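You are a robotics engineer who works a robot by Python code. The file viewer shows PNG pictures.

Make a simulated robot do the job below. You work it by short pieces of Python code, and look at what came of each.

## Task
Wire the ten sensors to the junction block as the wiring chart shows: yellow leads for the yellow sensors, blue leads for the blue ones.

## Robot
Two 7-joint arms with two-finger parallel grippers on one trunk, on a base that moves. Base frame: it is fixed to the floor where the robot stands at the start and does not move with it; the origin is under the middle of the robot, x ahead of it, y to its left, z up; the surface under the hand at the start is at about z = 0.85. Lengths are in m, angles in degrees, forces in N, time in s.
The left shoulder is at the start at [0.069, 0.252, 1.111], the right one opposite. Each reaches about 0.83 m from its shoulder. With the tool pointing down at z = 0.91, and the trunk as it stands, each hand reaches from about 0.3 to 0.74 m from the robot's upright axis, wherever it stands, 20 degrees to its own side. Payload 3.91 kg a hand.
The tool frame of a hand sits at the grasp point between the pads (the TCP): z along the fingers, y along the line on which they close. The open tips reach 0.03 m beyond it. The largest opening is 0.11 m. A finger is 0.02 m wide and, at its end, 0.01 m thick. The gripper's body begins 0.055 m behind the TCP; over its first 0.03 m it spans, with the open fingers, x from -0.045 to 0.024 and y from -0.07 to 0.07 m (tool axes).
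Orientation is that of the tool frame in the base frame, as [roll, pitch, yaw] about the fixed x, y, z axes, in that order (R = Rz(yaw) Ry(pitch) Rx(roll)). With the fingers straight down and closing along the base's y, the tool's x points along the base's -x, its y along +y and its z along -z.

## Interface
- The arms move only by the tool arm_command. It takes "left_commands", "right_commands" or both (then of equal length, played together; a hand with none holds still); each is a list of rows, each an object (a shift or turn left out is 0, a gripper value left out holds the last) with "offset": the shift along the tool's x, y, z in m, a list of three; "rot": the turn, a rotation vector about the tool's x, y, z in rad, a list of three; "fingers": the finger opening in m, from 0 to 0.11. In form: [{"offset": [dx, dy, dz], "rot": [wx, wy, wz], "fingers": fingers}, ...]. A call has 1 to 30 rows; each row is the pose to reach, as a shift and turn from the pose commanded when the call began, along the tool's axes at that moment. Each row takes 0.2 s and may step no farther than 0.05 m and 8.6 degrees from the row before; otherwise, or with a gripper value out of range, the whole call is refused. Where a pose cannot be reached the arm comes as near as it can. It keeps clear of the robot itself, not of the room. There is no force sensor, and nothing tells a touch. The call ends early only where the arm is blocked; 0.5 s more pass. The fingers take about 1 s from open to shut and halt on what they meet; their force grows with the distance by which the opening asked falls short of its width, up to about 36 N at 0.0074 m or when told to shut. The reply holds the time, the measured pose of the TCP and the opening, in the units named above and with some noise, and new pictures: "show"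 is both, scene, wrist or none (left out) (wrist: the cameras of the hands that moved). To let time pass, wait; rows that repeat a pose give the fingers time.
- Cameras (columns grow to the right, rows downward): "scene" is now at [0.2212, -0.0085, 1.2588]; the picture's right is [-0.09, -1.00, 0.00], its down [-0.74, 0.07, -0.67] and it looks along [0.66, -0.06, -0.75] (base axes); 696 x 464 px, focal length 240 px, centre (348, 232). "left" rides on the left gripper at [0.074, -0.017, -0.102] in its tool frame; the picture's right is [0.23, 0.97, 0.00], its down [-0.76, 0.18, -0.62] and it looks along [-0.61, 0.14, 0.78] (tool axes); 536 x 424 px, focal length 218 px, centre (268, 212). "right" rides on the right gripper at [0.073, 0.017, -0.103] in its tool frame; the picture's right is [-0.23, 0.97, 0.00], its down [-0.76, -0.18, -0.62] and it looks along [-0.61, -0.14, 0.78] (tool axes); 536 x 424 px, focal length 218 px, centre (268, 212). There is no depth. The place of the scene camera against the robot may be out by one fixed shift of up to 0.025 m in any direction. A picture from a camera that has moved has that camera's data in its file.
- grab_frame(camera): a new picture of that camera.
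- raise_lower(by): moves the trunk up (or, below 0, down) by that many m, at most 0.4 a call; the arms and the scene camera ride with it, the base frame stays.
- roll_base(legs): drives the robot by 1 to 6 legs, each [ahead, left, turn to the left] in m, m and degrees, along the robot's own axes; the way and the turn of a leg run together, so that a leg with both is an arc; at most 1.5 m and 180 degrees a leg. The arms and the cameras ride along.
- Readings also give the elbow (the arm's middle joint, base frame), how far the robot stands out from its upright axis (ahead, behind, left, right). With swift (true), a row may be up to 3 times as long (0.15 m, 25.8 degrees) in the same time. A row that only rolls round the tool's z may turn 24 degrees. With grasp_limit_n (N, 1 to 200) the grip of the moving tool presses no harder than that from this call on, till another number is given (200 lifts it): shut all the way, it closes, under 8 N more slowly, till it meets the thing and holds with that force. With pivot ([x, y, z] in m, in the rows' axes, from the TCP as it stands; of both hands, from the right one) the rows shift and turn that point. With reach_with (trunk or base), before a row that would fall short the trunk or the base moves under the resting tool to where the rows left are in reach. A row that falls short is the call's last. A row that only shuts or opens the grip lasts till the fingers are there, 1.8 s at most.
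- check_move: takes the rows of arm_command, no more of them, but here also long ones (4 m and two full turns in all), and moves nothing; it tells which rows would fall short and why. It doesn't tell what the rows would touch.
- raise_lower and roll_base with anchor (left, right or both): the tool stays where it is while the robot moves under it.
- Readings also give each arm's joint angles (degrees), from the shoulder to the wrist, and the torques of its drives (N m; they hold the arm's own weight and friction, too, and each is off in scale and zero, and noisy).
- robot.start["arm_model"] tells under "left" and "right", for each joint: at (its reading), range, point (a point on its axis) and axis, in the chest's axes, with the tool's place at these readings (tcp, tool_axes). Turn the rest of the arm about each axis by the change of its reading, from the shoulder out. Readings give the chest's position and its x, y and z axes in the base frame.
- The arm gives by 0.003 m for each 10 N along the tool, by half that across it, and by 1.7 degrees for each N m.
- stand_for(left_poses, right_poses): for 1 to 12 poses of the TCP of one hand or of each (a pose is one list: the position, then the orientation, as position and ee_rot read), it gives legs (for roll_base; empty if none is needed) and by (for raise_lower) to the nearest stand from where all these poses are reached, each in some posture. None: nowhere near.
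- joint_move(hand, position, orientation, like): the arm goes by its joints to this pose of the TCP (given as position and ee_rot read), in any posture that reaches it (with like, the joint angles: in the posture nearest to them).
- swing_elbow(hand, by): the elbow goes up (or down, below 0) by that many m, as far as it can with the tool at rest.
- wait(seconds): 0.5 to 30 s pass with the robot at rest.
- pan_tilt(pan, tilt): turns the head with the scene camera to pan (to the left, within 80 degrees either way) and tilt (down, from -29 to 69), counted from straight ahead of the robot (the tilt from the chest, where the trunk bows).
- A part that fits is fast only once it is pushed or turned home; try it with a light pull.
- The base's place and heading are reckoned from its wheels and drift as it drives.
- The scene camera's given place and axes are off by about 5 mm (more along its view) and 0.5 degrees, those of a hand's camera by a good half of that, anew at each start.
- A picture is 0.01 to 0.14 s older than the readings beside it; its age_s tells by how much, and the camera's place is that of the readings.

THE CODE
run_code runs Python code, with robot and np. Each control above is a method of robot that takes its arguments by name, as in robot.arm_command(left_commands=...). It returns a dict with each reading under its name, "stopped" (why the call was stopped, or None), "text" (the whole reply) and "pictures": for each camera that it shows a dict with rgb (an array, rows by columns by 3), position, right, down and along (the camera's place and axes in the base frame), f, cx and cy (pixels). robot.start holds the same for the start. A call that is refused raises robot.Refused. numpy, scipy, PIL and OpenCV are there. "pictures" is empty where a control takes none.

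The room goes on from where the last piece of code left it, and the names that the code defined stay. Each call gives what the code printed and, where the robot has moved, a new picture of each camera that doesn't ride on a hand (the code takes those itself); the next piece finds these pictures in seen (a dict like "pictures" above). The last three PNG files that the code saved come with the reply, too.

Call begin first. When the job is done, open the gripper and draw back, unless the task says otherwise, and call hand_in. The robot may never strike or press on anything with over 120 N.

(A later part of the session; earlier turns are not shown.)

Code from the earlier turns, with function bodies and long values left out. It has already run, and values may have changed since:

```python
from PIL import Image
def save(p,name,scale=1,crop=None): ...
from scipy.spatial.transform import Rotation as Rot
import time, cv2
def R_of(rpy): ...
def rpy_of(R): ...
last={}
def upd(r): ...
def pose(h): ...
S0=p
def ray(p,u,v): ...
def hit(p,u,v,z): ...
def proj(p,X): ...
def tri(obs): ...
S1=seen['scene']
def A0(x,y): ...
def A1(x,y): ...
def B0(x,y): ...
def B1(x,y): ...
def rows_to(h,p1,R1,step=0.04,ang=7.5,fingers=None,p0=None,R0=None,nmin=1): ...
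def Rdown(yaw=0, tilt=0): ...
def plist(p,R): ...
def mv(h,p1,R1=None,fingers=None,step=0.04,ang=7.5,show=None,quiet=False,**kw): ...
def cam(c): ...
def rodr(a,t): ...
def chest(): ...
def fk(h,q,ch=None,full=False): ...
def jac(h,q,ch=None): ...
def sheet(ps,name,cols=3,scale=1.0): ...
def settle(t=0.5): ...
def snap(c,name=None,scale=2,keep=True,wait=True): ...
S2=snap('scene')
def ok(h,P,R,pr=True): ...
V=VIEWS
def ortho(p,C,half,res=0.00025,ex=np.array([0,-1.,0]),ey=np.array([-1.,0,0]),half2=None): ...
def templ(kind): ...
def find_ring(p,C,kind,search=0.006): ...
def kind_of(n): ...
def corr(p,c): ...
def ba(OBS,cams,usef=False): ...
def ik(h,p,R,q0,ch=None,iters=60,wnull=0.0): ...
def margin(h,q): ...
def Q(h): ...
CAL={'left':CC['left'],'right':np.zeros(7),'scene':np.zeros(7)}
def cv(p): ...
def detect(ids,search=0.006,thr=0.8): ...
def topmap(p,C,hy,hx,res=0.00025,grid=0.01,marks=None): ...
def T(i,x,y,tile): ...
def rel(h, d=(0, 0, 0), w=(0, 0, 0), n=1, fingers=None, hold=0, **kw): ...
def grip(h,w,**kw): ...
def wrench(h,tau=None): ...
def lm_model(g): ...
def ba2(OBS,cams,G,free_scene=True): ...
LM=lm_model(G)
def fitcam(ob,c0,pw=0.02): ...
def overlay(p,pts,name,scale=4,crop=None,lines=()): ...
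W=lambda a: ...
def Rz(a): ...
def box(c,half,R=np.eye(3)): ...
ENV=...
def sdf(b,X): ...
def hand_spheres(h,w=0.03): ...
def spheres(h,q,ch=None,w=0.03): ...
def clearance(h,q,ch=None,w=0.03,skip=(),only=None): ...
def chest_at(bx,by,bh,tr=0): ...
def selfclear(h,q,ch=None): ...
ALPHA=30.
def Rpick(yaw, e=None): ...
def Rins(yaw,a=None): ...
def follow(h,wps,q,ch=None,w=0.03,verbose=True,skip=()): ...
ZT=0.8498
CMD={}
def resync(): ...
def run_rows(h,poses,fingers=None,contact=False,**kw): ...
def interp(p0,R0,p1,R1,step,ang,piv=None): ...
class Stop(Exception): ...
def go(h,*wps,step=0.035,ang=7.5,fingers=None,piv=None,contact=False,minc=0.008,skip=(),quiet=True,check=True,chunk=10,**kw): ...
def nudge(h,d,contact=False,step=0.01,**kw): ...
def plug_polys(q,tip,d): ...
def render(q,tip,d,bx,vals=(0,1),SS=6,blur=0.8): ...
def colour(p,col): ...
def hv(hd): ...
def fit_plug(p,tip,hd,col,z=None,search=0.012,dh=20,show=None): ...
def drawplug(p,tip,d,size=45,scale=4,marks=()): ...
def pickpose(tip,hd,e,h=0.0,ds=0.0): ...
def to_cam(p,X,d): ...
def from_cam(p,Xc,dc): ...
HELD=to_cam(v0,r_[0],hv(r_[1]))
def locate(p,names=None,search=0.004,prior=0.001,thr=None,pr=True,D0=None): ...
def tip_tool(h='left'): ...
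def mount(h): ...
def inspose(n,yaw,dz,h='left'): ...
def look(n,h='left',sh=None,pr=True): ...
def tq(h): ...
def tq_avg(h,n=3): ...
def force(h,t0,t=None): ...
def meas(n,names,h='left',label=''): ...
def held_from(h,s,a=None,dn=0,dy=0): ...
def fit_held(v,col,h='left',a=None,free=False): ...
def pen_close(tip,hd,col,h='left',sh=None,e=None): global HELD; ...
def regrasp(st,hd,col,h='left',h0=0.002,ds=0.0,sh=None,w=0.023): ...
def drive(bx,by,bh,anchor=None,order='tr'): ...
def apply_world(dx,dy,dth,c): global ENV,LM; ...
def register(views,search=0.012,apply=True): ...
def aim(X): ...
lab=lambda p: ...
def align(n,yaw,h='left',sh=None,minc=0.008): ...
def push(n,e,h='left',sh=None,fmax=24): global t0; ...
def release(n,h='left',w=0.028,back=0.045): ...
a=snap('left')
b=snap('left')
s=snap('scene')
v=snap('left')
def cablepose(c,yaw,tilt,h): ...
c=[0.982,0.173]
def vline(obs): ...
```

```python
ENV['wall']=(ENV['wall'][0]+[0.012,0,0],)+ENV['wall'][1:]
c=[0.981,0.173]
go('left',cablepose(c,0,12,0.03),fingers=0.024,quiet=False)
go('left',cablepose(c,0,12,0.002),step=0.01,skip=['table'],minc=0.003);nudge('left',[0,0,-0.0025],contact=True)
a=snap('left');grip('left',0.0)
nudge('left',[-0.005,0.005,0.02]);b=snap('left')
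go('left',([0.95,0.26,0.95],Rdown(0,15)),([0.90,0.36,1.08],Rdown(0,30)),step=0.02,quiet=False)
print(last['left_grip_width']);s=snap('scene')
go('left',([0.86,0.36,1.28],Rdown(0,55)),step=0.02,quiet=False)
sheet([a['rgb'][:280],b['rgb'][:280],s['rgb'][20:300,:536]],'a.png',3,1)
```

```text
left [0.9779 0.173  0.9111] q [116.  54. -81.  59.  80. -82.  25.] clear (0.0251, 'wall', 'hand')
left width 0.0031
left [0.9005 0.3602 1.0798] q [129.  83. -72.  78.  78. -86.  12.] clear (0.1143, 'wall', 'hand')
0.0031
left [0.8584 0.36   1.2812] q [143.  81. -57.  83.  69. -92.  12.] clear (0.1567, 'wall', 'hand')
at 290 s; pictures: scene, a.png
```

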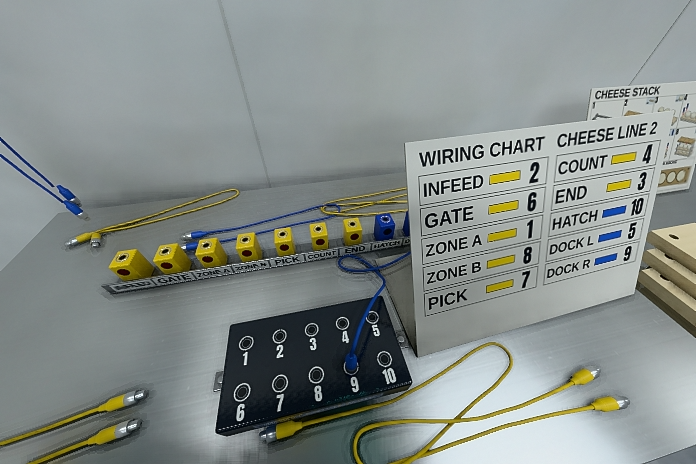

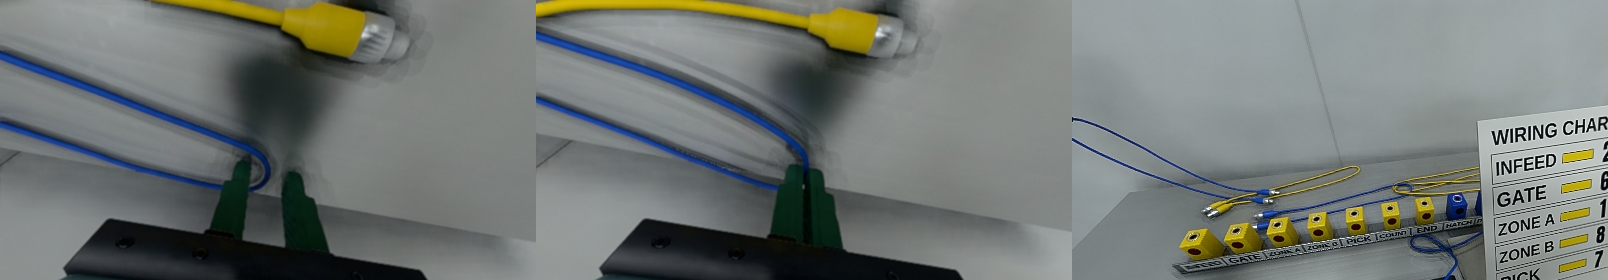

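```python
upd(robot.pan_tilt(pan=30,tilt=38))
go('left',([0.80,0.38,1.31],Rdown(0,55)),([0.66,0.36,1.31],Rdown(-10,55)),([0.64,0.17,1.28],Rdown(-10,55)),step=0.025,quiet=False)
a=snap('scene')
go('left',([0.64,0.19,1.20],Rdown(-10,45)),([0.64,0.26,1.08],Rdown(-5,30)),step=0.02,quiet=False)
save(a,'a.png',1)
```

```text
left [0.6399 0.1695 1.2801] q [ 149.   80.  -44.  129.   94. -116.   53.] clear (0.1791, 'table', 'upper')
left [0.6398 0.2601 1.0797] q [136. 114. -65. 138.  96. -98.  38.] clear (0.155, 'table', 'fore')
at 303 s; pictures: scene, a.png
```

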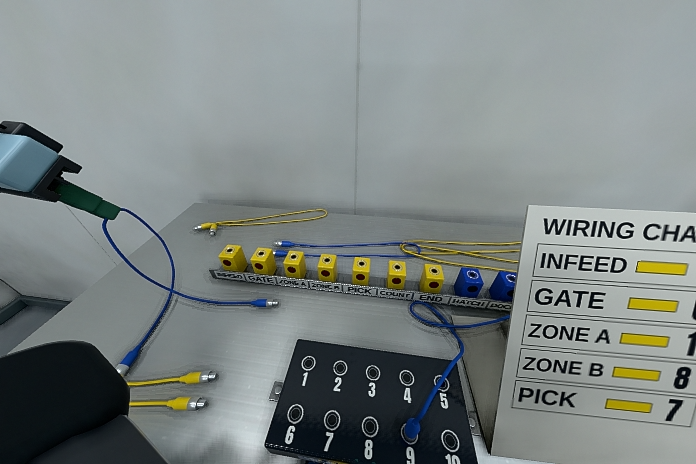

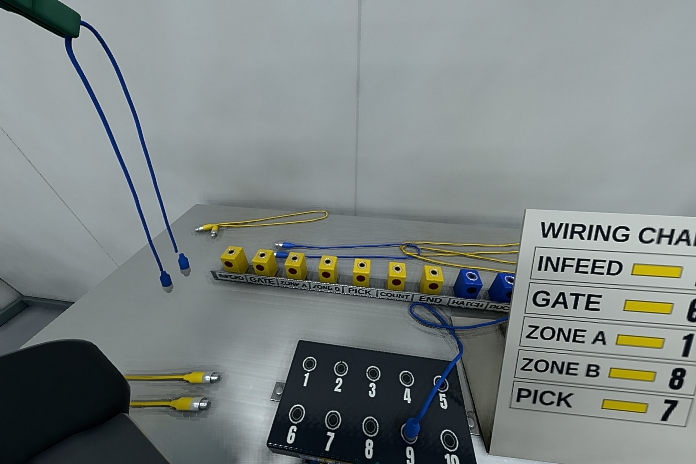

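```python
def laydown(x,y0,y1,yaw=-10,h='left',L=0.365,x1=None):
    x1=x if x1 is None else x1;wps=[]
    for th in np.arange(0,86,12):
        t=np.radians(th);tilt=55-50*th/84;R=Rdown(yaw,tilt)
        f=np.array([x+(x1-x)*np.sin(t),y0+(y1-y0)*(0.8*np.sin(t)/np.sin(np.radians(84))+0.2*th/84),ZT+0.004+(L-0.004)*np.cos(t)*(1 if th<80 else 0.35)])
        wps.append((f-R@[0,0,0.028],R))
    return wps
w_=laydown(0.645,0.02,0.425)
follow('left',[(w_[0][0]+[0,0.1,0.03],w_[0][1])]+w_,Q('left'),w=0.004)
```

```text
[0.622 0.124 1.261] True (0.1601, 'table', 'fore') 1 0.15 [ 160.   75.  -56.  135.   97. -114.   64.]
[0.622 0.024 1.231] True (0.1736, 'table', 'upper') 1 0.056 [ 158.   58.  -62.  140.   93. -113.   85.]
[0.625 0.103 1.226] True (0.1736, 'table', 'upper') 1 0.094 [ 157.   74.  -58.  137.  101. -114.   70.]
[0.627 0.179 1.205] True (0.1736, 'table', 'upper') 1 0.157 [ 161.   88.  -64.  133.  104. -114.   54.]
[0.63  0.249 1.169] True (0.1676, 'table', 'fore') 1 0.217 [ 150.  101.  -59.  129.  104. -114.   38.]
[0.633 0.311 1.12 ] True (0.1406, 'table', 'fore') 2 0.275 [ 148.  111.  -65.  125.  100. -113.   24.]
[0.636 0.362 1.061] True (0.1263, 'table', 'fore') 4 0.328 [ 145.  118.  -74.  120.   95. -109.   11.]
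[0.639 0.4   0.993] True (0.1222, 'table', 'fore') 8 0.32 [ 141.  122.  -84.  115.   89. -104.    3.]
[0.643 0.425 0.895] True (0.0329, 'table', 'hand') 14 0.317 [138. 123. -99. 110.  83. -94.  -2.]
at 303 s; pictures: none, as the robot has not moved
```

```python
go('left',([0.66,0.34,1.0],Rdown(-5,20)),cablepose([0.68,0.40],-5,10,0.03),cablepose([0.68,0.41],-5,10,0.004),step=0.02,skip=['table'],quiet=False)
grip('left',0.024);nudge('left',[0,0,0.06],step=0.02)
go('left',([0.66,0.3,1.02],Rdown(30,0)),quiet=False)
s=snap('scene');Image.fromarray(topmap(s,[0.66,0.15,0.856],0.32,0.2,0.0006,0.05)).save('a.png')
```

```text
left [0.6766 0.41   0.8846] q [126. 118. -96. 110.  86. -80.   7.] clear (0.0221, 'table', 'hand')
left width 0.024
left [0.6585 0.3001 1.0199] q [ 112.  107.  -60.  119.  103. -107.   64.] clear (0.1372, 'sensors', 'hand')
at 311 s; pictures: scene, a.png
```

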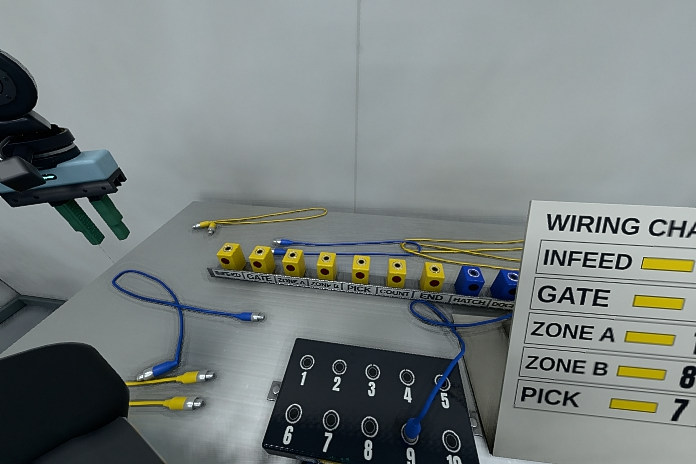

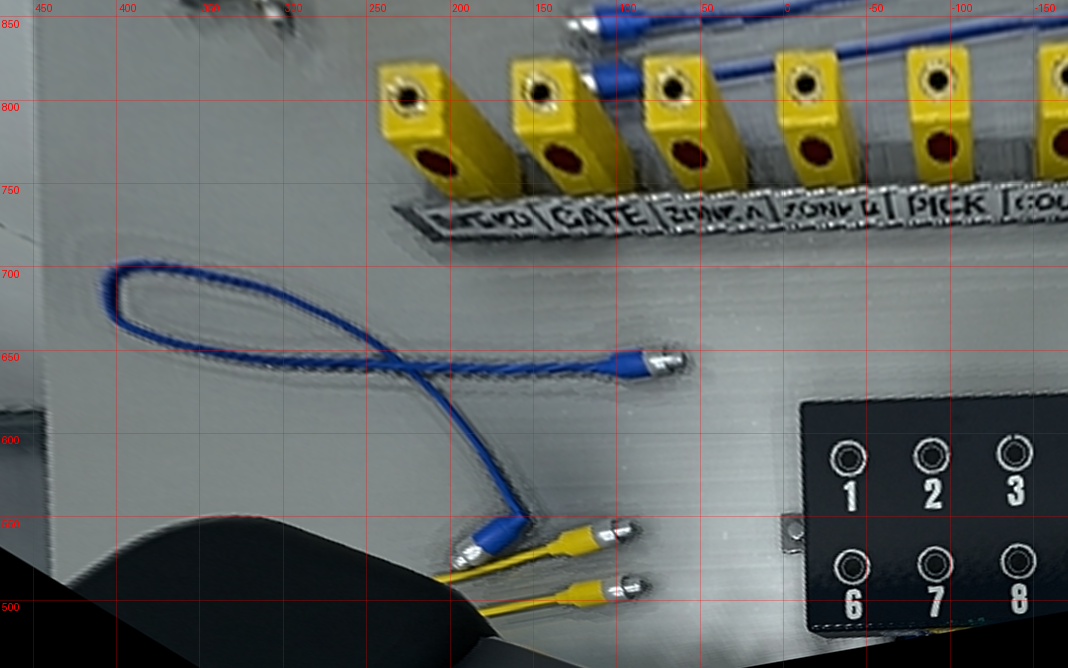

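```python
def seed_for(h,R,ch):
    # flipped-wrist seed
    return np.array([115.,45,-80,100,95,-80,0.]) if h=='left' else np.array([115.,45,-80,100,95,-80,0.])
def evalstand(h,b,chains,tr=0):
    ch=chest_at(*b,tr);sc=9;info=[]
    for yaw0,poses in chains:
        p=poses[0][0];q,o=ik(h,[p[0],p[1],max(p[2],0.95)],Rdown(b[2]-30,0),np.array([120.,45,-80,100,95,-90,20.]),ch,30)
        q[6]+=yaw0-(b[2]-30)
        if abs(q[6])>171: return -1,[]
        for p,R in poses:
            p0,R0=fk(h,q,ch);wv=Rot.from_matrix(R0.T@R).as_rotvec()
            q,o=ik(h,(p0+p)/2,R0@Rot.from_rotvec(wv/2).as_matrix(),q,ch,15);q,o=ik(h,p,R,q,ch,25)
            if not o: return -1,[]
            c=clearance(h,q,ch,0.014,only=['chart','strut','wall'])[0]
            sc=min(sc,margin(h,q)/25,(q[1]+5)/25,(q[3]-25)/25,(selfclear(h,q,ch)-0.05)/0.1,c/0.028);info.append(q.round())
    return sc,info
def findstand(h,chains,bxs=(0.0,0.06,0.12,0.18),bys=(-0.25,-0.15,-0.05,0.05,0.15),bhs=(0,-18,-36),top=6):
    out=[]
    for bx in bxs:
        for by in bys:
            for bh in bhs:
                sc,info=evalstand(h,(bx,by,bh),chains)
                if sc>0: out.append((round(float(sc),2),(bx,by,bh),info))
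    out.sort(key=lambda o:-o[0])
    for o in out[:top]: print(o[0],o[1],*o[2])
    return out
sh=[];rA=fit_plug(s,[0.644,0.058],-87,'b',show=sh);print(rA)
for yaw in(-20,-45,-70):
    print(yaw);findstand('left',[(93,[pickpose(rA[0],rA[1],30)]),(yaw,[inspose('p5',yaw,0.03),inspose('p5',yaw,-0.01)])],top=3)
```

```text
(array([0.6448, 0.06  , 0.857 ]), np.float64(-82.8833835907592), 0.73, 0.153)
-20
0.77 (0.06, -0.25, 0) [ 90.  57. -67.  63. 138. -76.  88.] [122.  25. -90. 115.  65. -80.  72.] [118.  25. -93. 115.  59. -78.  74.]
0.76 (0.0, -0.05, -18) [ 84.  69. -68.  87. 139. -48. 101.] [125.  14. -94.  92.  66. -80.  79.] [122.  14. -97.  92.  63. -77.  81.]
0.72 (0.06, -0.05, -18) [ 86.  78. -76. 102. 143. -39. 100.] [126.  13. -94. 102.  66. -85.  89.] [123.  13. -98. 102.  62. -82.  91.]
-45
1.01 (0.0, -0.05, -18) [ 84.  69. -68.  87. 139. -48. 101.] [120.  21. -89.  95.  69. -72.  50.] [117.  21. -91.  95.  65. -69.  51.]
0.95 (0.06, -0.25, 0) [ 90.  57. -67.  63. 138. -76.  88.] [116.  31. -84. 114.  71. -72.  40.] [113.  31. -86. 114.  66. -69.  40.]
0.86 (0.06, -0.05, -18) [ 86.  78. -76. 102. 143. -39. 100.] [121.  21. -89. 106.  67. -75.  61.] [118.  21. -92. 106.  62. -73.  62.]
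-70
1.04 (0.06, -0.25, 0) [ 90.  57. -67.  63. 138. -76.  88.] [112.  33. -78. 107.  85. -70.   3.] [108.  33. -80. 107.  81. -66.   3.]
1.01 (0.0, -0.05, -18) [ 84.  69. -68.  87. 139. -48. 101.] [115.  24. -82.  91.  79. -68.  15.] [112.  25. -84.  91.  76. -64.  15.]
0.92 (0.0, 0.15, -36) [ 84.  78. -74. 104. 127. -23. 124.] [119.  18. -87.  72.  78. -65.  23.] [116.  18. -89.  72.  76. -61.  23.]
at 311 s; pictures: none, as the robot has not moved
```

```python
def reg(h='left',wide=0.016):
    vs=[snap('scene')]+([snap(h)] if h else []);register(vs,wide);return vs
def pen_pick(tip,hd,col,h='left',sh=None,w=0.024,hover=0.035,minc=0.004,zup=0.12):
    p,R=pickpose(tip,hd,60,zup);go(h,(p,R),fingers=w)
    go(h,pickpose(tip,hd,ALPHA,hover),step=0.025,skip=['table'],minc=minc,quiet=False)
    v=snap(h);r=fit_plug(v,tip,hd,col,show=sh,search=0.012);print(r)
    if r[2]<0.55: raise Stop('plug not found')
    go(h,pickpose(r[0],r[1],ALPHA,0.02),pickpose(r[0],r[1],ALPHA,0.006),step=0.01,skip=['table'],minc=minc)
    v=snap(h);r=fit_plug(v,r[0],r[1],col,show=sh,search=0.005,dh=8);print(r)
    if r[2]<0.55: raise Stop('plug not found')
    return pen_close(r[0],r[1],col,h,sh)
drive(0.04,-0.15,-10);upd(robot.pan_tilt(pan=12,tilt=42))
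vs=reg(None);sh=[]
rA=fit_plug(vs[0],rA[0],rA[1],'b');print(rA)
v0=pen_pick(rA[0],rA[1],'b',sh=sh);sheet(sh,'a.png',3)
```

```text
base [0.0481, -0.15, -10.5] stopped: None []
register [ 0.87 -1.8  -0.22 -0.02  0.04 -0.24] [('sp1', 0.0), ('sp2', 0.0), ('sp3', 0.0), ('sp4', 0.1), ('sp5', 0.1), ('sp6', 0.0), ('sp7', 0.0), ('sp8', 0.0), ('sp10', 0.1), ('ss4', 0.1), ('ss5', 0.1), ('ss6', 0.1), ('ss7', 0.1), ('ss8', 0.1)]
(array([0.6487, 0.0591, 0.857 ]), np.float64(-79.62720785519377), 0.45, 0.134)
left [0.6399 0.1082 0.9071] q [ 82.  73. -55.  90. 135. -58. 107.] clear (0.0373, 'sensors', 'hand')
(array([0.6462, 0.0588, 0.857 ]), np.float64(-83.8246128236791), 0.83, 0.089)
(array([0.6463, 0.0584, 0.857 ]), np.float64(-82.9132001728682), 0.76, 0.088)
left width 0.0135
held s 29.1 0.196 z 0.8744
at 324 s; pictures: scene, a.png
```

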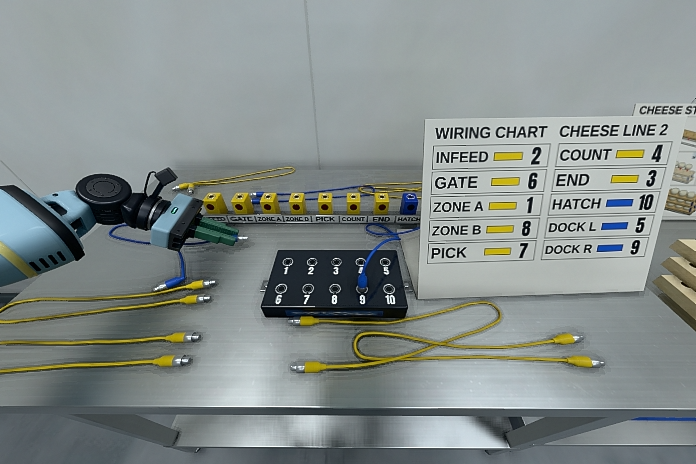

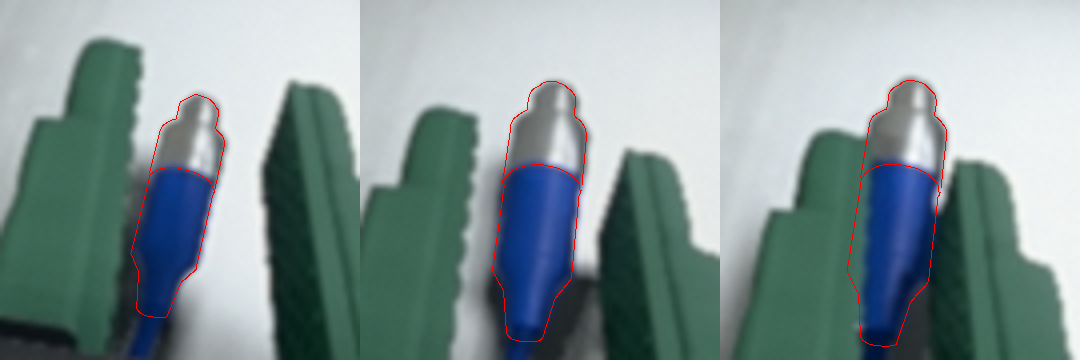

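```python
def upright(hd,yaw,c,h='left',neg=False,z=1.0):
    y0=hd+180-(360 if neg else 0);p,R=CMD[h]
    wps=[(p+[0,0,0.05],Rdown(y0,-55)),([p[0],p[1],z],Rdown(y0,-20))]
    n=max(1,int(np.ceil(abs(yaw-y0)/70)))
    for i in range(1,n+1):
        t=i/n;wps.append((np.array([p[0],p[1],z])*(1-t)+np.array(c)*t,Rdown(y0+(yaw-y0)*t,ALPHA*t)))
    go(h,*wps,quiet=False)
upright(-83,-35,[0.60,-0.08,1.04]);sh=[]
go('left',inspose('p5',-35,0.1),step=0.025,quiet=False)
a=snap('left');b=snap('scene')
go('left',inspose('p5',-35,0.05),step=0.02,quiet=False)
c=snap('left');sheet([a['rgb'][:280],c['rgb'][:280]],'a.png',2,1.5)
```

```text
left [ 0.6004 -0.0796  1.041 ] q [128.  47. -79. 115.  81. -81.  44.] clear (0.1425, 'block', 'hand')
left [ 0.5644 -0.2215  1.0367] q [129.  24. -81. 107.  75. -85.  60.] clear (0.0583, 'chart', 'hand')
left [ 0.5656 -0.2218  0.988 ] q [125.  25. -84. 110.  70. -81.  62.] clear (0.0417, 'chart', 'hand')
at 335 s; pictures: scene, a.png
```

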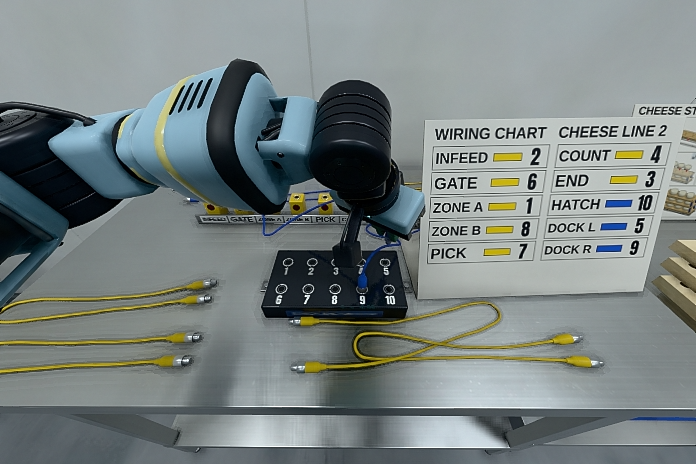

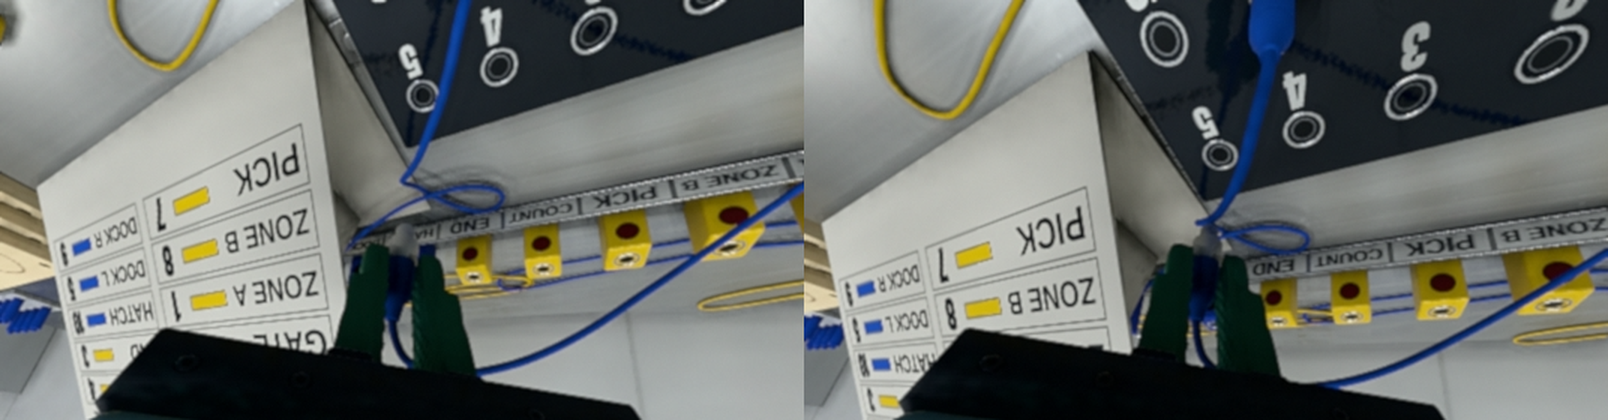

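```python
sh=[];e,v=align('p5',-35,sh=sh);sh.append(cv2.resize(v['rgb'][40:220,180:360],(360,360),interpolation=cv2.INTER_CUBIC));sheet(sh,'a.png',4)
```

```text
left [ 0.5641 -0.2226  0.9604] q [123.  25. -87. 110.  67. -79.  63.] clear (0.0388, 'chart', 'hand')
 rings ['p2 0.80 0.2', 'p3 0.89 0.1', 'p4 0.92 0.1', 'p5 0.87 0.2', 'p10 0.90 0.1'] D [ 0.2  0.4 -0. ]
 tip-socket mm [ 0.  -0.6 24.2] axis [ 0.     0.002 -1.   ] tq [17.21, 0.61, 8.82, -1.16, -0.61, 0.09, 0.16]
 rings ['p3 0.89 0.1', 'p4 0.92 0.1', 'p5 0.86 0.2', 'p10 0.89 0.0'] D [1.1 0.  0.3]
 tip-socket mm [ 0.  -0.1 11.2] axis [-0.     0.001 -1.   ] tq [17.26, 0.04, 8.89, -0.62, -0.55, 0.1, 0.17]
at 338 s; pictures: scene, a.png
```

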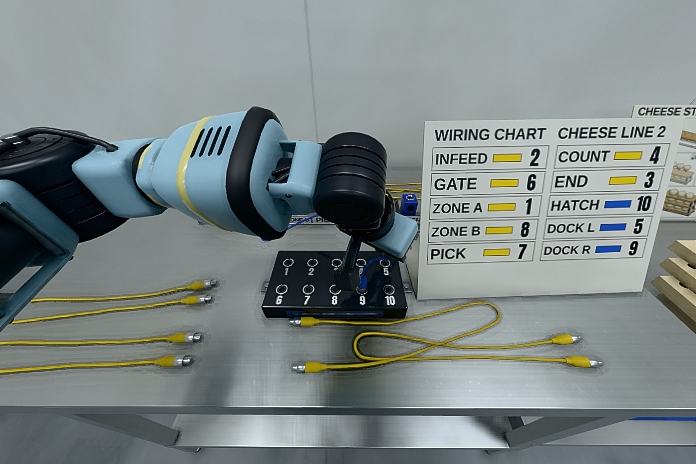

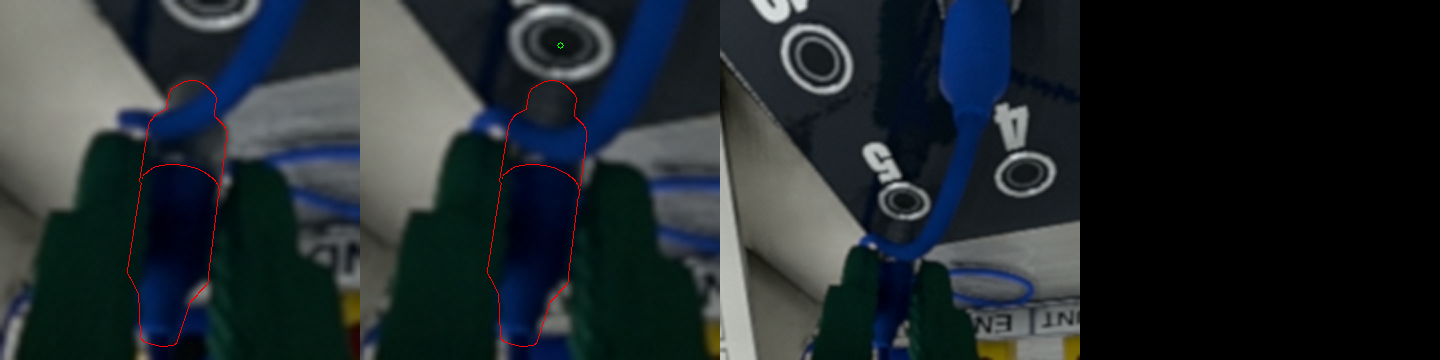

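```python
sh=[];good=push('p5',e,sh=sh)
if good:
    release('p5');a=snap('left');sh.append(cv2.resize(a['rgb'][20:200,180:360],(360,360),interpolation=cv2.INTER_CUBIC))
    p,R=CMD['left'];go('left',(p+[-0.03,0.03,0.08],R),([0.55,0.1,1.12],Rdown(-20,20)),step=0.025,quiet=False)
    s=snap('scene');save(s,'b.png',4,(130,150,460,330))
sheet(sh,'a.png',3)
```

```text
['0:-0.2/1N', '-2:-1.2/3N', '-4:-2.7/5N', '-6:-3.3/7N', '-8:-4.5/10N', '-10:-5.0/11N', '-12:-5.6/12N', '-13:-8.5/11N', '-14:-9.3/11N', '-16:-9.5/14N', '-18:-9.6/15N', '-19:-9.6/18N']
 end tip [ 0.3 -0.3 -9.6] F [-0.1 -0.3 17.9] rings 3
 pull tip [ 0.3 -0.3 -9.7] F [ 3.  -4.5 -3.6]
 SEATED
left width 0.0284
left [0.5505 0.1016 1.1195] q [ 138.   68.  -72.  116.   99. -103.   40.] clear (0.2123, 'table', 'upper')
at 355 s; pictures: scene, b.png, a.png
```

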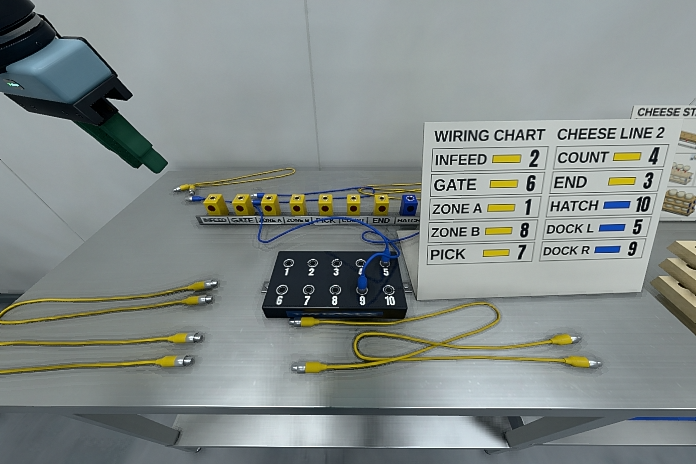

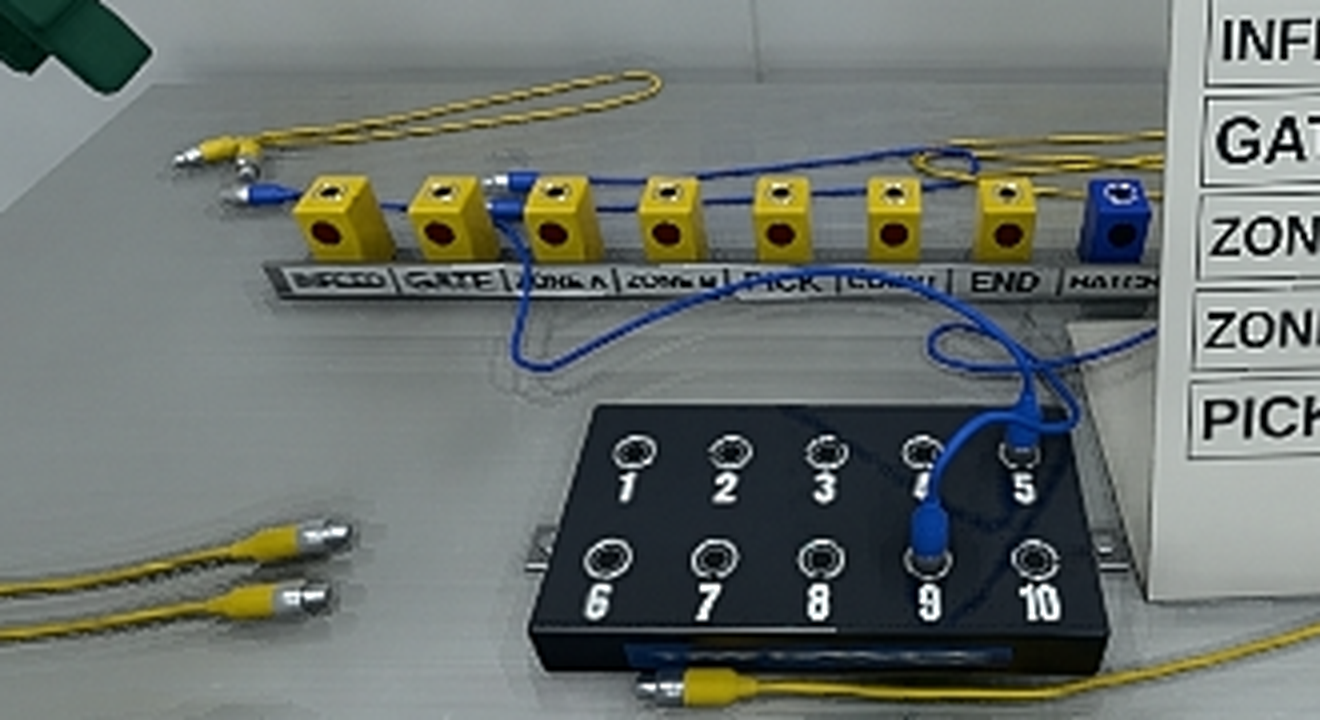

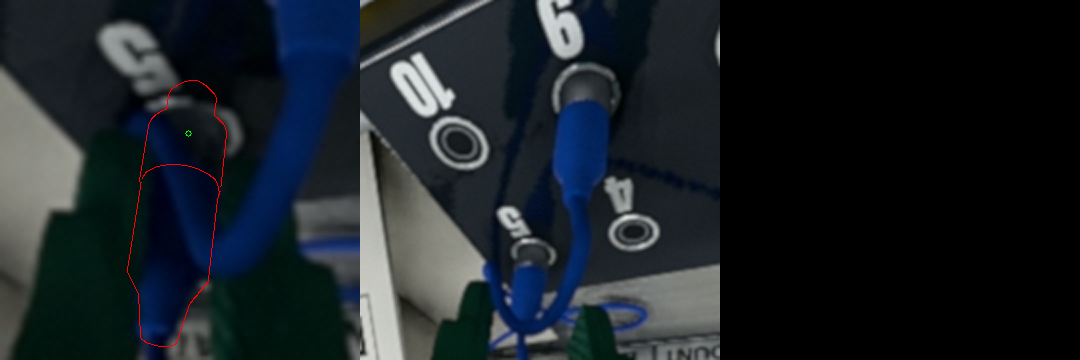

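```python
def top_pick(tip,hd,col,h='left',sh=None,neg=False,w=0.024,ds=0.0,h0=0.002,e=88,zup=0.12,search=0.015,minc=0.002):
    p,R=pickpose(tip,hd,e,zup,ds);y1=hd+180-(360 if neg else 0);y0=cur_yaw(h)
    p0=CMD[h][0];n=max(1,int(np.ceil(abs(y1-y0)/80)))
    go(h,*[(p0+(p-p0)*i/n,Rdown(y0+(y1-y0)*i/n,e-90)) for i in range(1,n+1)],fingers=w)
    go(h,pickpose(tip,hd,e,0.04,ds),step=0.025,minc=minc,quiet=False)
    v=snap(h);r=fit_plug(v,tip,hd,col,show=sh,search=search,dh=28);print(r)
    if r[2]<0.5: raise Stop('plug not found')
    go(h,pickpose(r[0],r[1],e,0.022,ds),step=0.012,skip=['table'],minc=minc)
    v=snap(h);r=fit_plug(v,r[0],r[1],col,show=sh,search=0.005,dh=8);print(r)
    go(h,pickpose(r[0],r[1],e,0.017,ds),pickpose(r[0],r[1],e,h0,ds),step=0.008,skip=['table'],minc=minc)
    grip(h,0.0);v=snap(h)
    if sh is not None: sh.append(drawplug(v,r[0],hv(r[1])))
    if not 0.012<last[h+'_grip_width']<0.0148: raise Stop('odd width')
    nudge(h,[0,0,0.03]);return r
def cur_yaw(h):
    # yaw of the tool as in Rdown, unwrapped by joint 7
    R=CMD[h][1];y=R[:,1];a=np.degrees(np.arctan2(-y[0],y[1]));q=Q(h)
    p=CMD[h][0];n=max(1,int(np.degrees(np.arccos(np.clip(-R[2,2],-1,1)))/15));qq=q.copy()
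    wv=Rot.from_matrix(R.T@Rdown(a,0)).as_rotvec()
    for i in range(1,n+1): qq,o=ik(h,p,R@Rot.from_rotvec(wv*i/n).as_matrix(),qq,None,20)
    g=qq[6]-55+last['robot x, y, heading'][2]*0.3
    return a+360*np.round((g-a)/360)
print(cur_yaw('left'))
drive(0.15,0.0,0);upd(robot.pan_tilt(pan=0,tilt=42))
vs=reg(None);Image.fromarray(topmap(vs[0],[0.80,0.1,0.857],0.3,0.2,0.0006,0.05)).save('b.png')
```

```text
-19.985000020390345
base [0.1451, 0.0024, -0.1] stopped: None []
register [-0.39 -3.28 -0.29  0.01  0.07  0.11] [('sp1', 0.1), ('sp2', 0.1), ('sp3', 0.1), ('sp4', 0.0), ('sp6', 0.0), ('sp7', 0.0), ('sp8', 0.0), ('sp10', 0.0), ('ss1', 0.0), ('ss2', 0.0), ('ss3', 0.0), ('ss4', 0.1), ('ss5', 0.0), ('ss6', 0.1), ('ss7', 0.1), ('ss8', 0.1)]
at 359 s; pictures: scene, b.png
```

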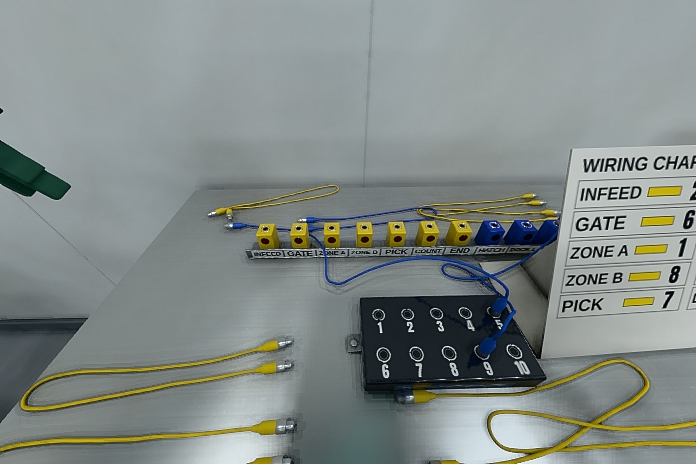

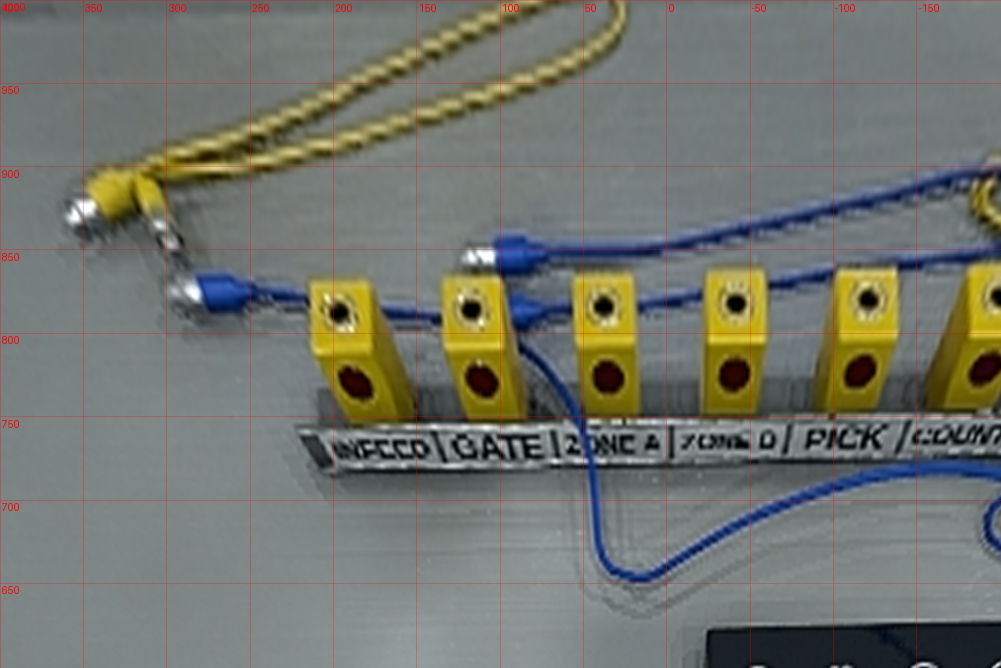

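```python
sh=[];r_=top_pick([0.824,0.298],88,'b',sh=sh,neg=True)
go('left',([0.81,0.24,1.0],None),([0.76,0.22,1.08],Rdown(-100,0)),([0.64,0.22,1.02],Rdown(-130,0)),step=0.025)
a=snap('scene')
go('left',pickpose([0.62,0.21],10,88,0.05),pickpose([0.63,0.20],-12,88,0.02),pickpose([0.69,0.19],-12,88,0.015),step=0.02,skip=['table'],quiet=False)
r_=regrasp([0.69,0.19],-12,'b',sh=sh)
sheet([cv2.resize(x,(270,270)) for x in sh],'a.png',5)
```

```text
left [0.8251 0.2676 0.9195] q [122.  24. -91.  48.  90. -92. -68.] clear (0.0581, 'table', 'hand')
(array([0.8227, 0.2995, 0.857 ]), np.float64(92.64953606321797), 0.81, 0.113)
(array([0.8237, 0.299 , 0.857 ]), np.float64(92.7672894152249), 0.81, 0.115)
left width 0.0138
left [0.6595 0.1957 0.8951] q [ 117.   43.  -88.  104.   87.  -89. -130.] clear (0.0339, 'table', 'hand')
left width 0.0234
(array([0.6905, 0.197 , 0.857 ]), np.float64(-8.87863080267462), 0.75, 0.143)
left [0.6423 0.2046 0.8785] q [ 97.  59. -93. 137.   5. -70. -94.] clear (0.0152, 'table', 'hand')
(array([0.6955, 0.2201, 0.857 ]), np.float64(32.051675851407694), 0.28, 0.087)
at 384 s; pictures: scene, a.png
```

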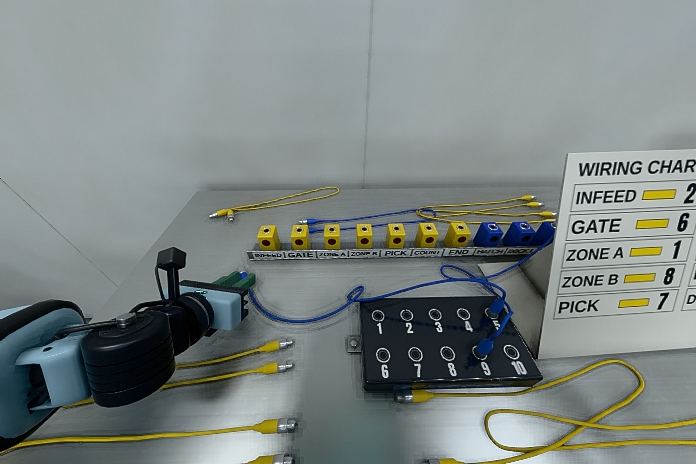

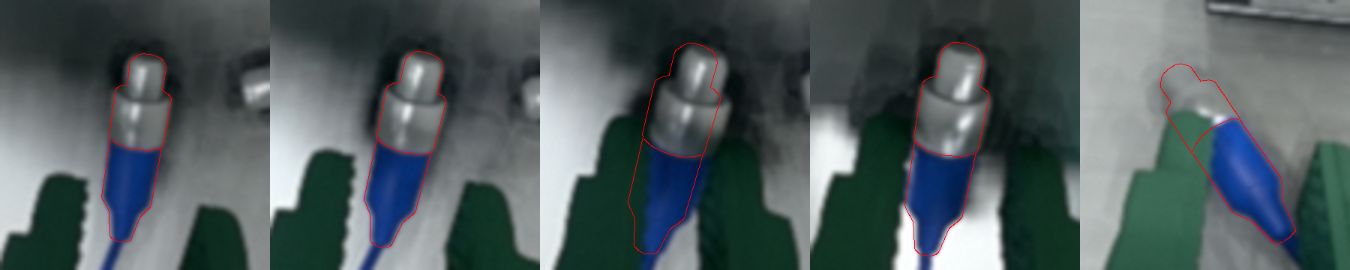

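```python
def chk(h,ws):
    pc,Rc=CMD[h];return robot.check_move(**{h+'_commands':[{'offset':[float(x) for x in Rc.T@(p-pc)],'rot':[float(x) for x in Rot.from_matrix(Rc.T@R).as_rotvec()]} for p,R in ws]})['text']
grip('left',0.034);nudge('left',[0,0,0.03]);sh=[]
v=snap('left');r_=fit_plug(v,r_[0],35,'b',show=sh,search=0.02,dh=28);print(r_)
ws=[pickpose(r_[0],r_[1],30,0.035),pickpose(r_[0],r_[1],30,0.0)]
print(chk('left',ws));follow('left',ws,Q('left'),skip=['table']);sheet(sh,'a.png',1)
```

```text
left width 0.0334
(array([0.6951, 0.2231, 0.857 ]), np.float64(35.191271848904), 0.83, 0.1)
every row is in reach
[0.655 0.195 0.908] True (0.0443, 'sensors', 'hand') 1 0.116 [ 121.   30. -109.  124.   34. -114.  -54.]
[0.655 0.195 0.873] True (0.0443, 'sensors', 'hand') 3 0.142 [ 117.   29. -112.  122.   30. -112.  -51.]
at 387 s; pictures: scene, a.png
```

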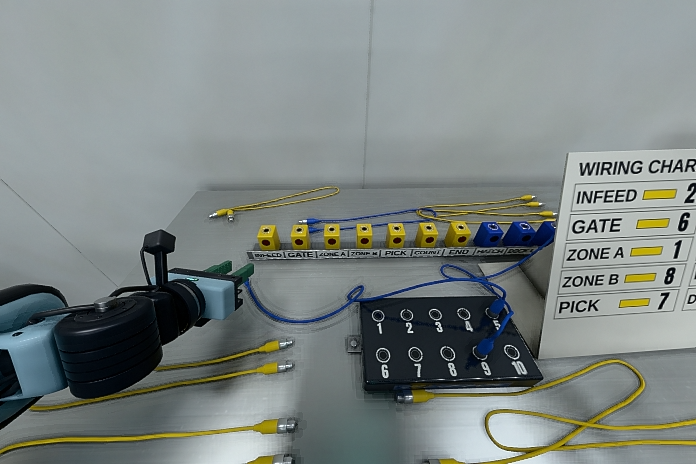

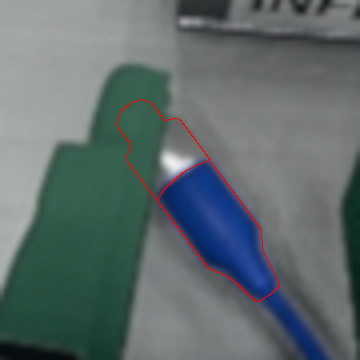

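```python
def pen_pick2(tip,hd,col,h='left',sh=None,w=0.024,minc=0.003,dhd=0):
    go(h,pickpose(tip,hd+dhd,ALPHA,0.032),step=0.025,skip=['table'],minc=minc,quiet=False,fingers=w)
    v=snap(h);r=fit_plug(v,tip,hd,col,show=sh,search=0.012);print(r)
    if r[2]<0.55: raise Stop('plug not found')
    go(h,pickpose(r[0],r[1]+dhd,ALPHA,0.02),pickpose(r[0],r[1]+dhd,ALPHA,0.006),step=0.01,skip=['table'],minc=minc)
    v=snap(h);r=fit_plug(v,r[0],r[1],col,show=sh,search=0.005,dh=8);print(r)
    if r[2]<0.55: raise Stop('plug not found')
    return pen_close(r[0],r[1]+dhd,col,h,sh)
sh=[];v0=pen_pick2(r_[0],r_[1],'b',sh=sh,dhd=-2)
upright(33,-115,[0.70,0.0,1.03],neg=True)
v=snap('left');sh.append(drawplug(v,*from_cam(v,*HELD)));sheet(sh,'a.png',4)
```

```text
left [0.6544 0.1964 0.9056] q [ 116.   33. -104.  126.   28. -115.  -59.] clear (0.0436, 'table', 'hand')
(array([0.6941, 0.2216, 0.857 ]), np.float64(33.83592785309025), 0.84, 0.098)
(array([0.6952, 0.2225, 0.857 ]), np.float64(35.35909309783267), 0.83, 0.073)
left width 0.0133
held s 27.0 0.141 z 0.8737
left [ 0.6997 -0.0011  1.0304] q [125.  16. -78.  70. 116. -88. -58.] clear (0.107, 'sensors', 'hand')
at 398 s; pictures: scene, a.png
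```

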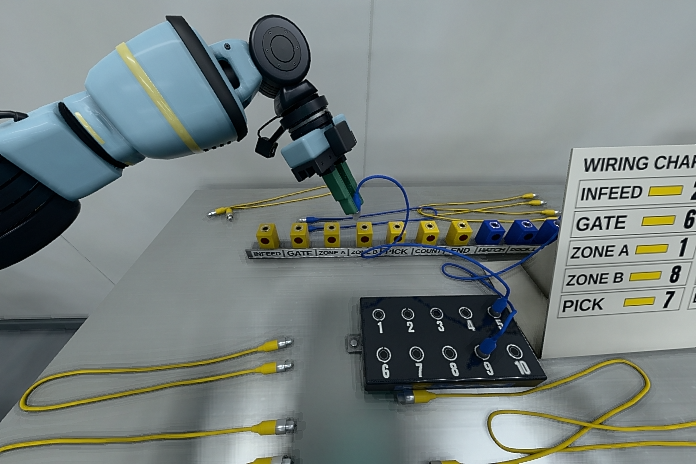

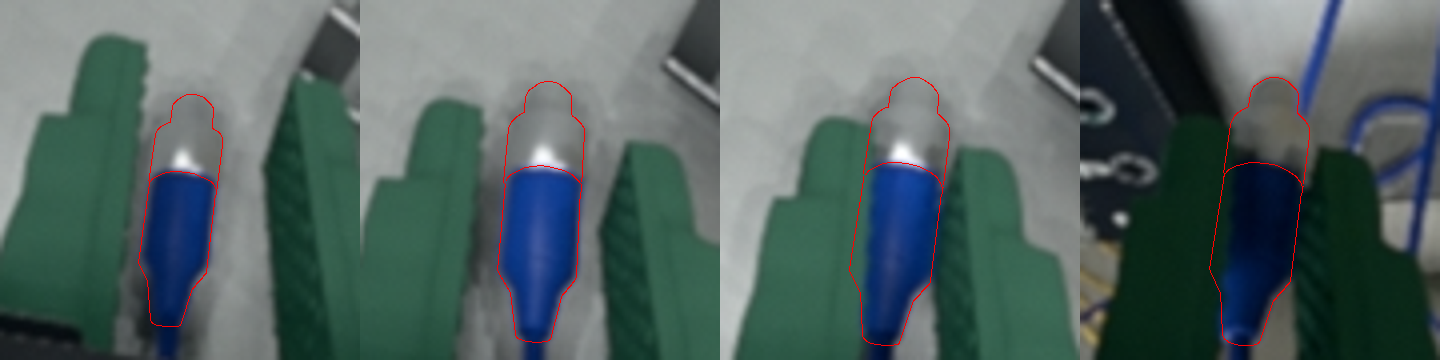

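```python
go('left',([0.71,-0.08,1.03],Rins(-115)))
drive(0.18,-0.2,-35,'left');upd(robot.pan_tilt(pan=15,tilt=42))
vs=reg('left',0.02);register(vs,0.006)
p,R=inspose('s7',-115,0.07);go('left',(p+[-0.03,0,0],R),step=0.025)
go('left',inspose('s8',-115,0.06),inspose('s9',-115,0.05),quiet=False,step=0.02)
v=snap('left','b.png',2);sh=[];e,v=align('s9',-115,sh=sh);sheet(sh,'a.png',3)
```

```text
base [0.1806, -0.2031, -34.1] stopped: None []
register [-1.55  8.76  1.01 -0.56  0.41 -0.07  0.03 -0.03 -0.03] [('sp1', 0.1), ('sp2', 0.1), ('sp3', 0.3), ('sp4', 0.2), ('sp6', 0.2), ('sp7', 0.1), ('sp8', 0.0), ('sp10', 0.1), ('ss4', 0.2), ('ss5', 0.2), ('ss6', 0.2), ('ss7', 0.1), ('ls5', 0.0), ('ls6', 0.0)]
register [-0.    0.02 -0.   -0.57  0.42 -0.06  0.03 -0.02 -0.04] [('sp1', 0.1), ('sp2', 0.1), ('sp3', 0.3), ('sp4', 0.2), ('sp6', 0.2), ('sp7', 0.1), ('sp8', 0.0), ('sp10', 0.1), ('ss4', 0.2), ('ss5', 0.2), ('ss6', 0.2), ('ss7', 0.1), ('ls5', 0.0), ('ls6', 0.0)]
left [ 0.7717 -0.3499  1.0111] q [119.  47. -74.  89. 108. -82. -38.] clear (0.0457, 'strut', 'hand')
left [ 0.7725 -0.3484  0.9834] q [116.  48. -74.  90. 106. -79. -39.] clear (0.0465, 'strut', 'hand')
 rings ['s9 0.89 0.0'] D [-1.4  1.5 -0.9]
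 tip-socket mm [ 1.2  2.2 24.1] axis [ 0.     0.003 -1.   ] tq [17.57, 0.5, 8.86, -0.01, 0.11, 0.27, 0.16]
 rings ['s9 0.82 0.0'] D [ 0.6  0.4 -0.7]
 tip-socket mm [-1.  -1.3  9.3] axis [ 0.002  0.004 -1.   ] tq [17.72, 1.46, 8.6, 0.12, 0.13, 0.21, 0.13]
 rings ['s9 0.84 0.0'] D [ 0.6 -0.4  0.2]
 tip-socket mm [ 0.6 -0.  12. ] axis [ 0.     0.004 -1.   ] tq [16.66, 1.45, 8.84, 0.13, 0.15, 0.25, 0.16]
at 419 s; pictures: scene, b.png, a.png
```

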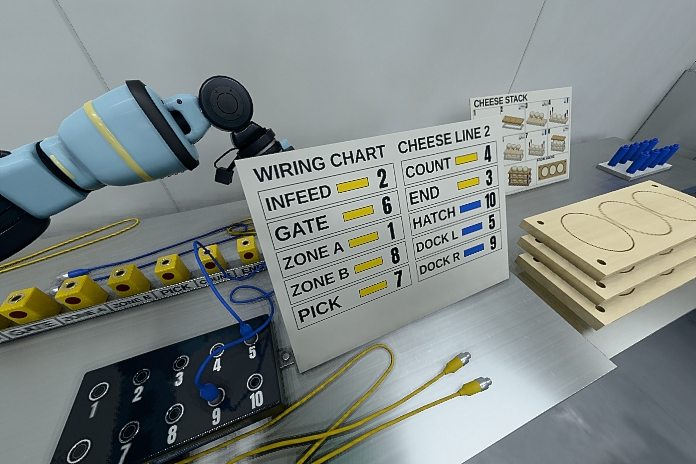

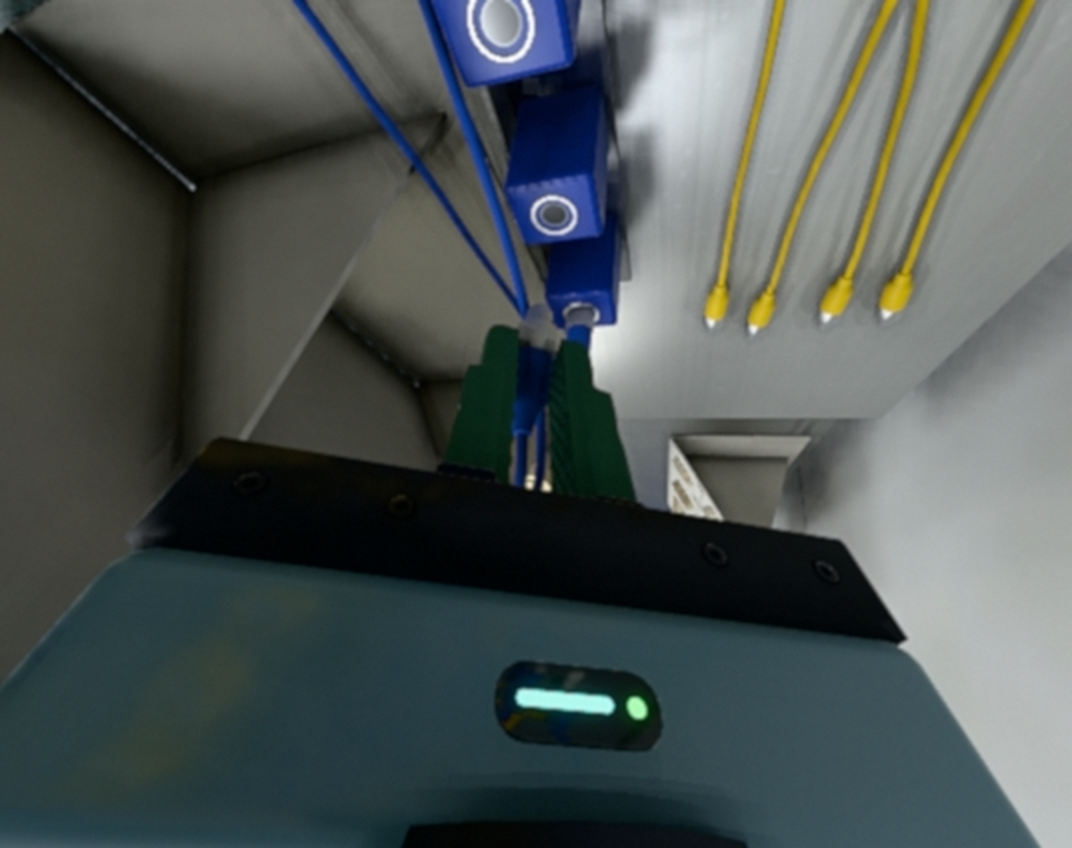

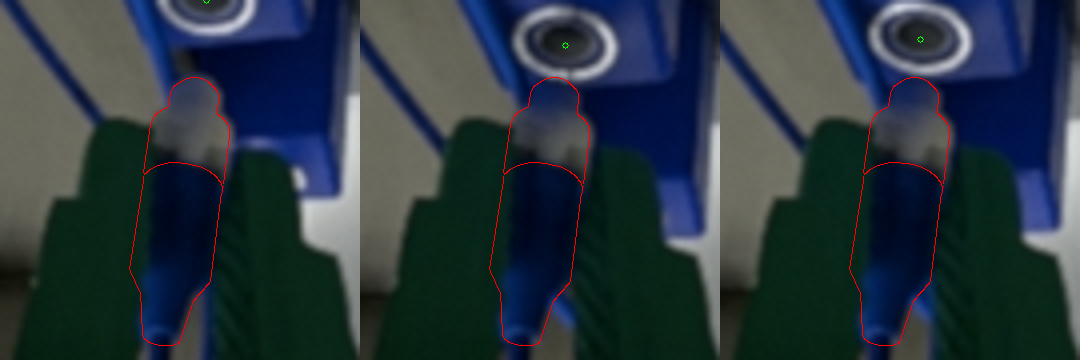

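```python
def align(n,yaw,h='left',sh=None,minc=0.008):
    go(h,inspose(n,yaw,0.024,h),step=0.02,quiet=False,minc=minc);E=[]
    for k,zt in enumerate((0.016,0.012,None)):
        v=snap(h);D,ob=locate(v,pr=(k==2));X,d=from_cam(v,*HELD);e=X+D-LM[n]
        if len(ob)>=3 or (len(ob)==2 and k>0): E=[e]*4 if len(ob)>=3 else E+[e]*2
        elif len(ob)>0: E.append(e)
        if not E: raise Stop('no ring seen')
        em=np.mean(E,0);print(' look',len(ob),(e*1000).round(1),'mean',(em*1000).round(1))
        if zt is None: break
        m=np.array([-em[0],-em[1],zt-em[2]]);nudge(h,m);E=[x+m for x in E]
    if sh is not None: sh.append(drawplug(v,X,d,marks=[LM[n]-D]))
    return em,v
sh=[];good=push('s9',np.array([0.0005,0.0004,0.0119]),sh=sh)
if good:
    release('s9');a=snap('left');sh.append(cv2.resize(a['rgb'][20:200,180:360],(360,360),interpolation=cv2.INTER_CUBIC))
    p,R=CMD['left'];go('left',(p+[0.04,0.07,0.04],R),([0.86,-0.18,1.04],Rdown(-90,10)),step=0.025,quiet=False);b=snap('left','b.png',2)
sheet(sh,'a.png',3)
```

```text
['0:0.9/1N', '-2:-1.3/2N', '-4:-1.4/4N', '-6:-2.3/5N', '-8:-2.7/7N', '-10:-4.7/9N', '-12:-5.5/10N', '-13:-5.1/13N', '-14:-8.2/10N', '-16:-8.6/10N', '-18:-10.2/14N', '-19:-10.2/16N', '-21:-9.4/18N']
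 end tip [-0.1 -0.  -9.4] F [-0.3  2.3 17.8] rings 1
 pull tip [-0.8 -1.3 -8.7] F [-1.  -0.8 -5.8]
 SEATED
left width 0.0283
left [ 0.8589 -0.1792  1.0388] q [ 127.   60.  -76.   85.   97. -101.  -29.] clear (0.1178, 'wall', 'hand')
at 433 s; pictures: scene, b.png, a.png
```

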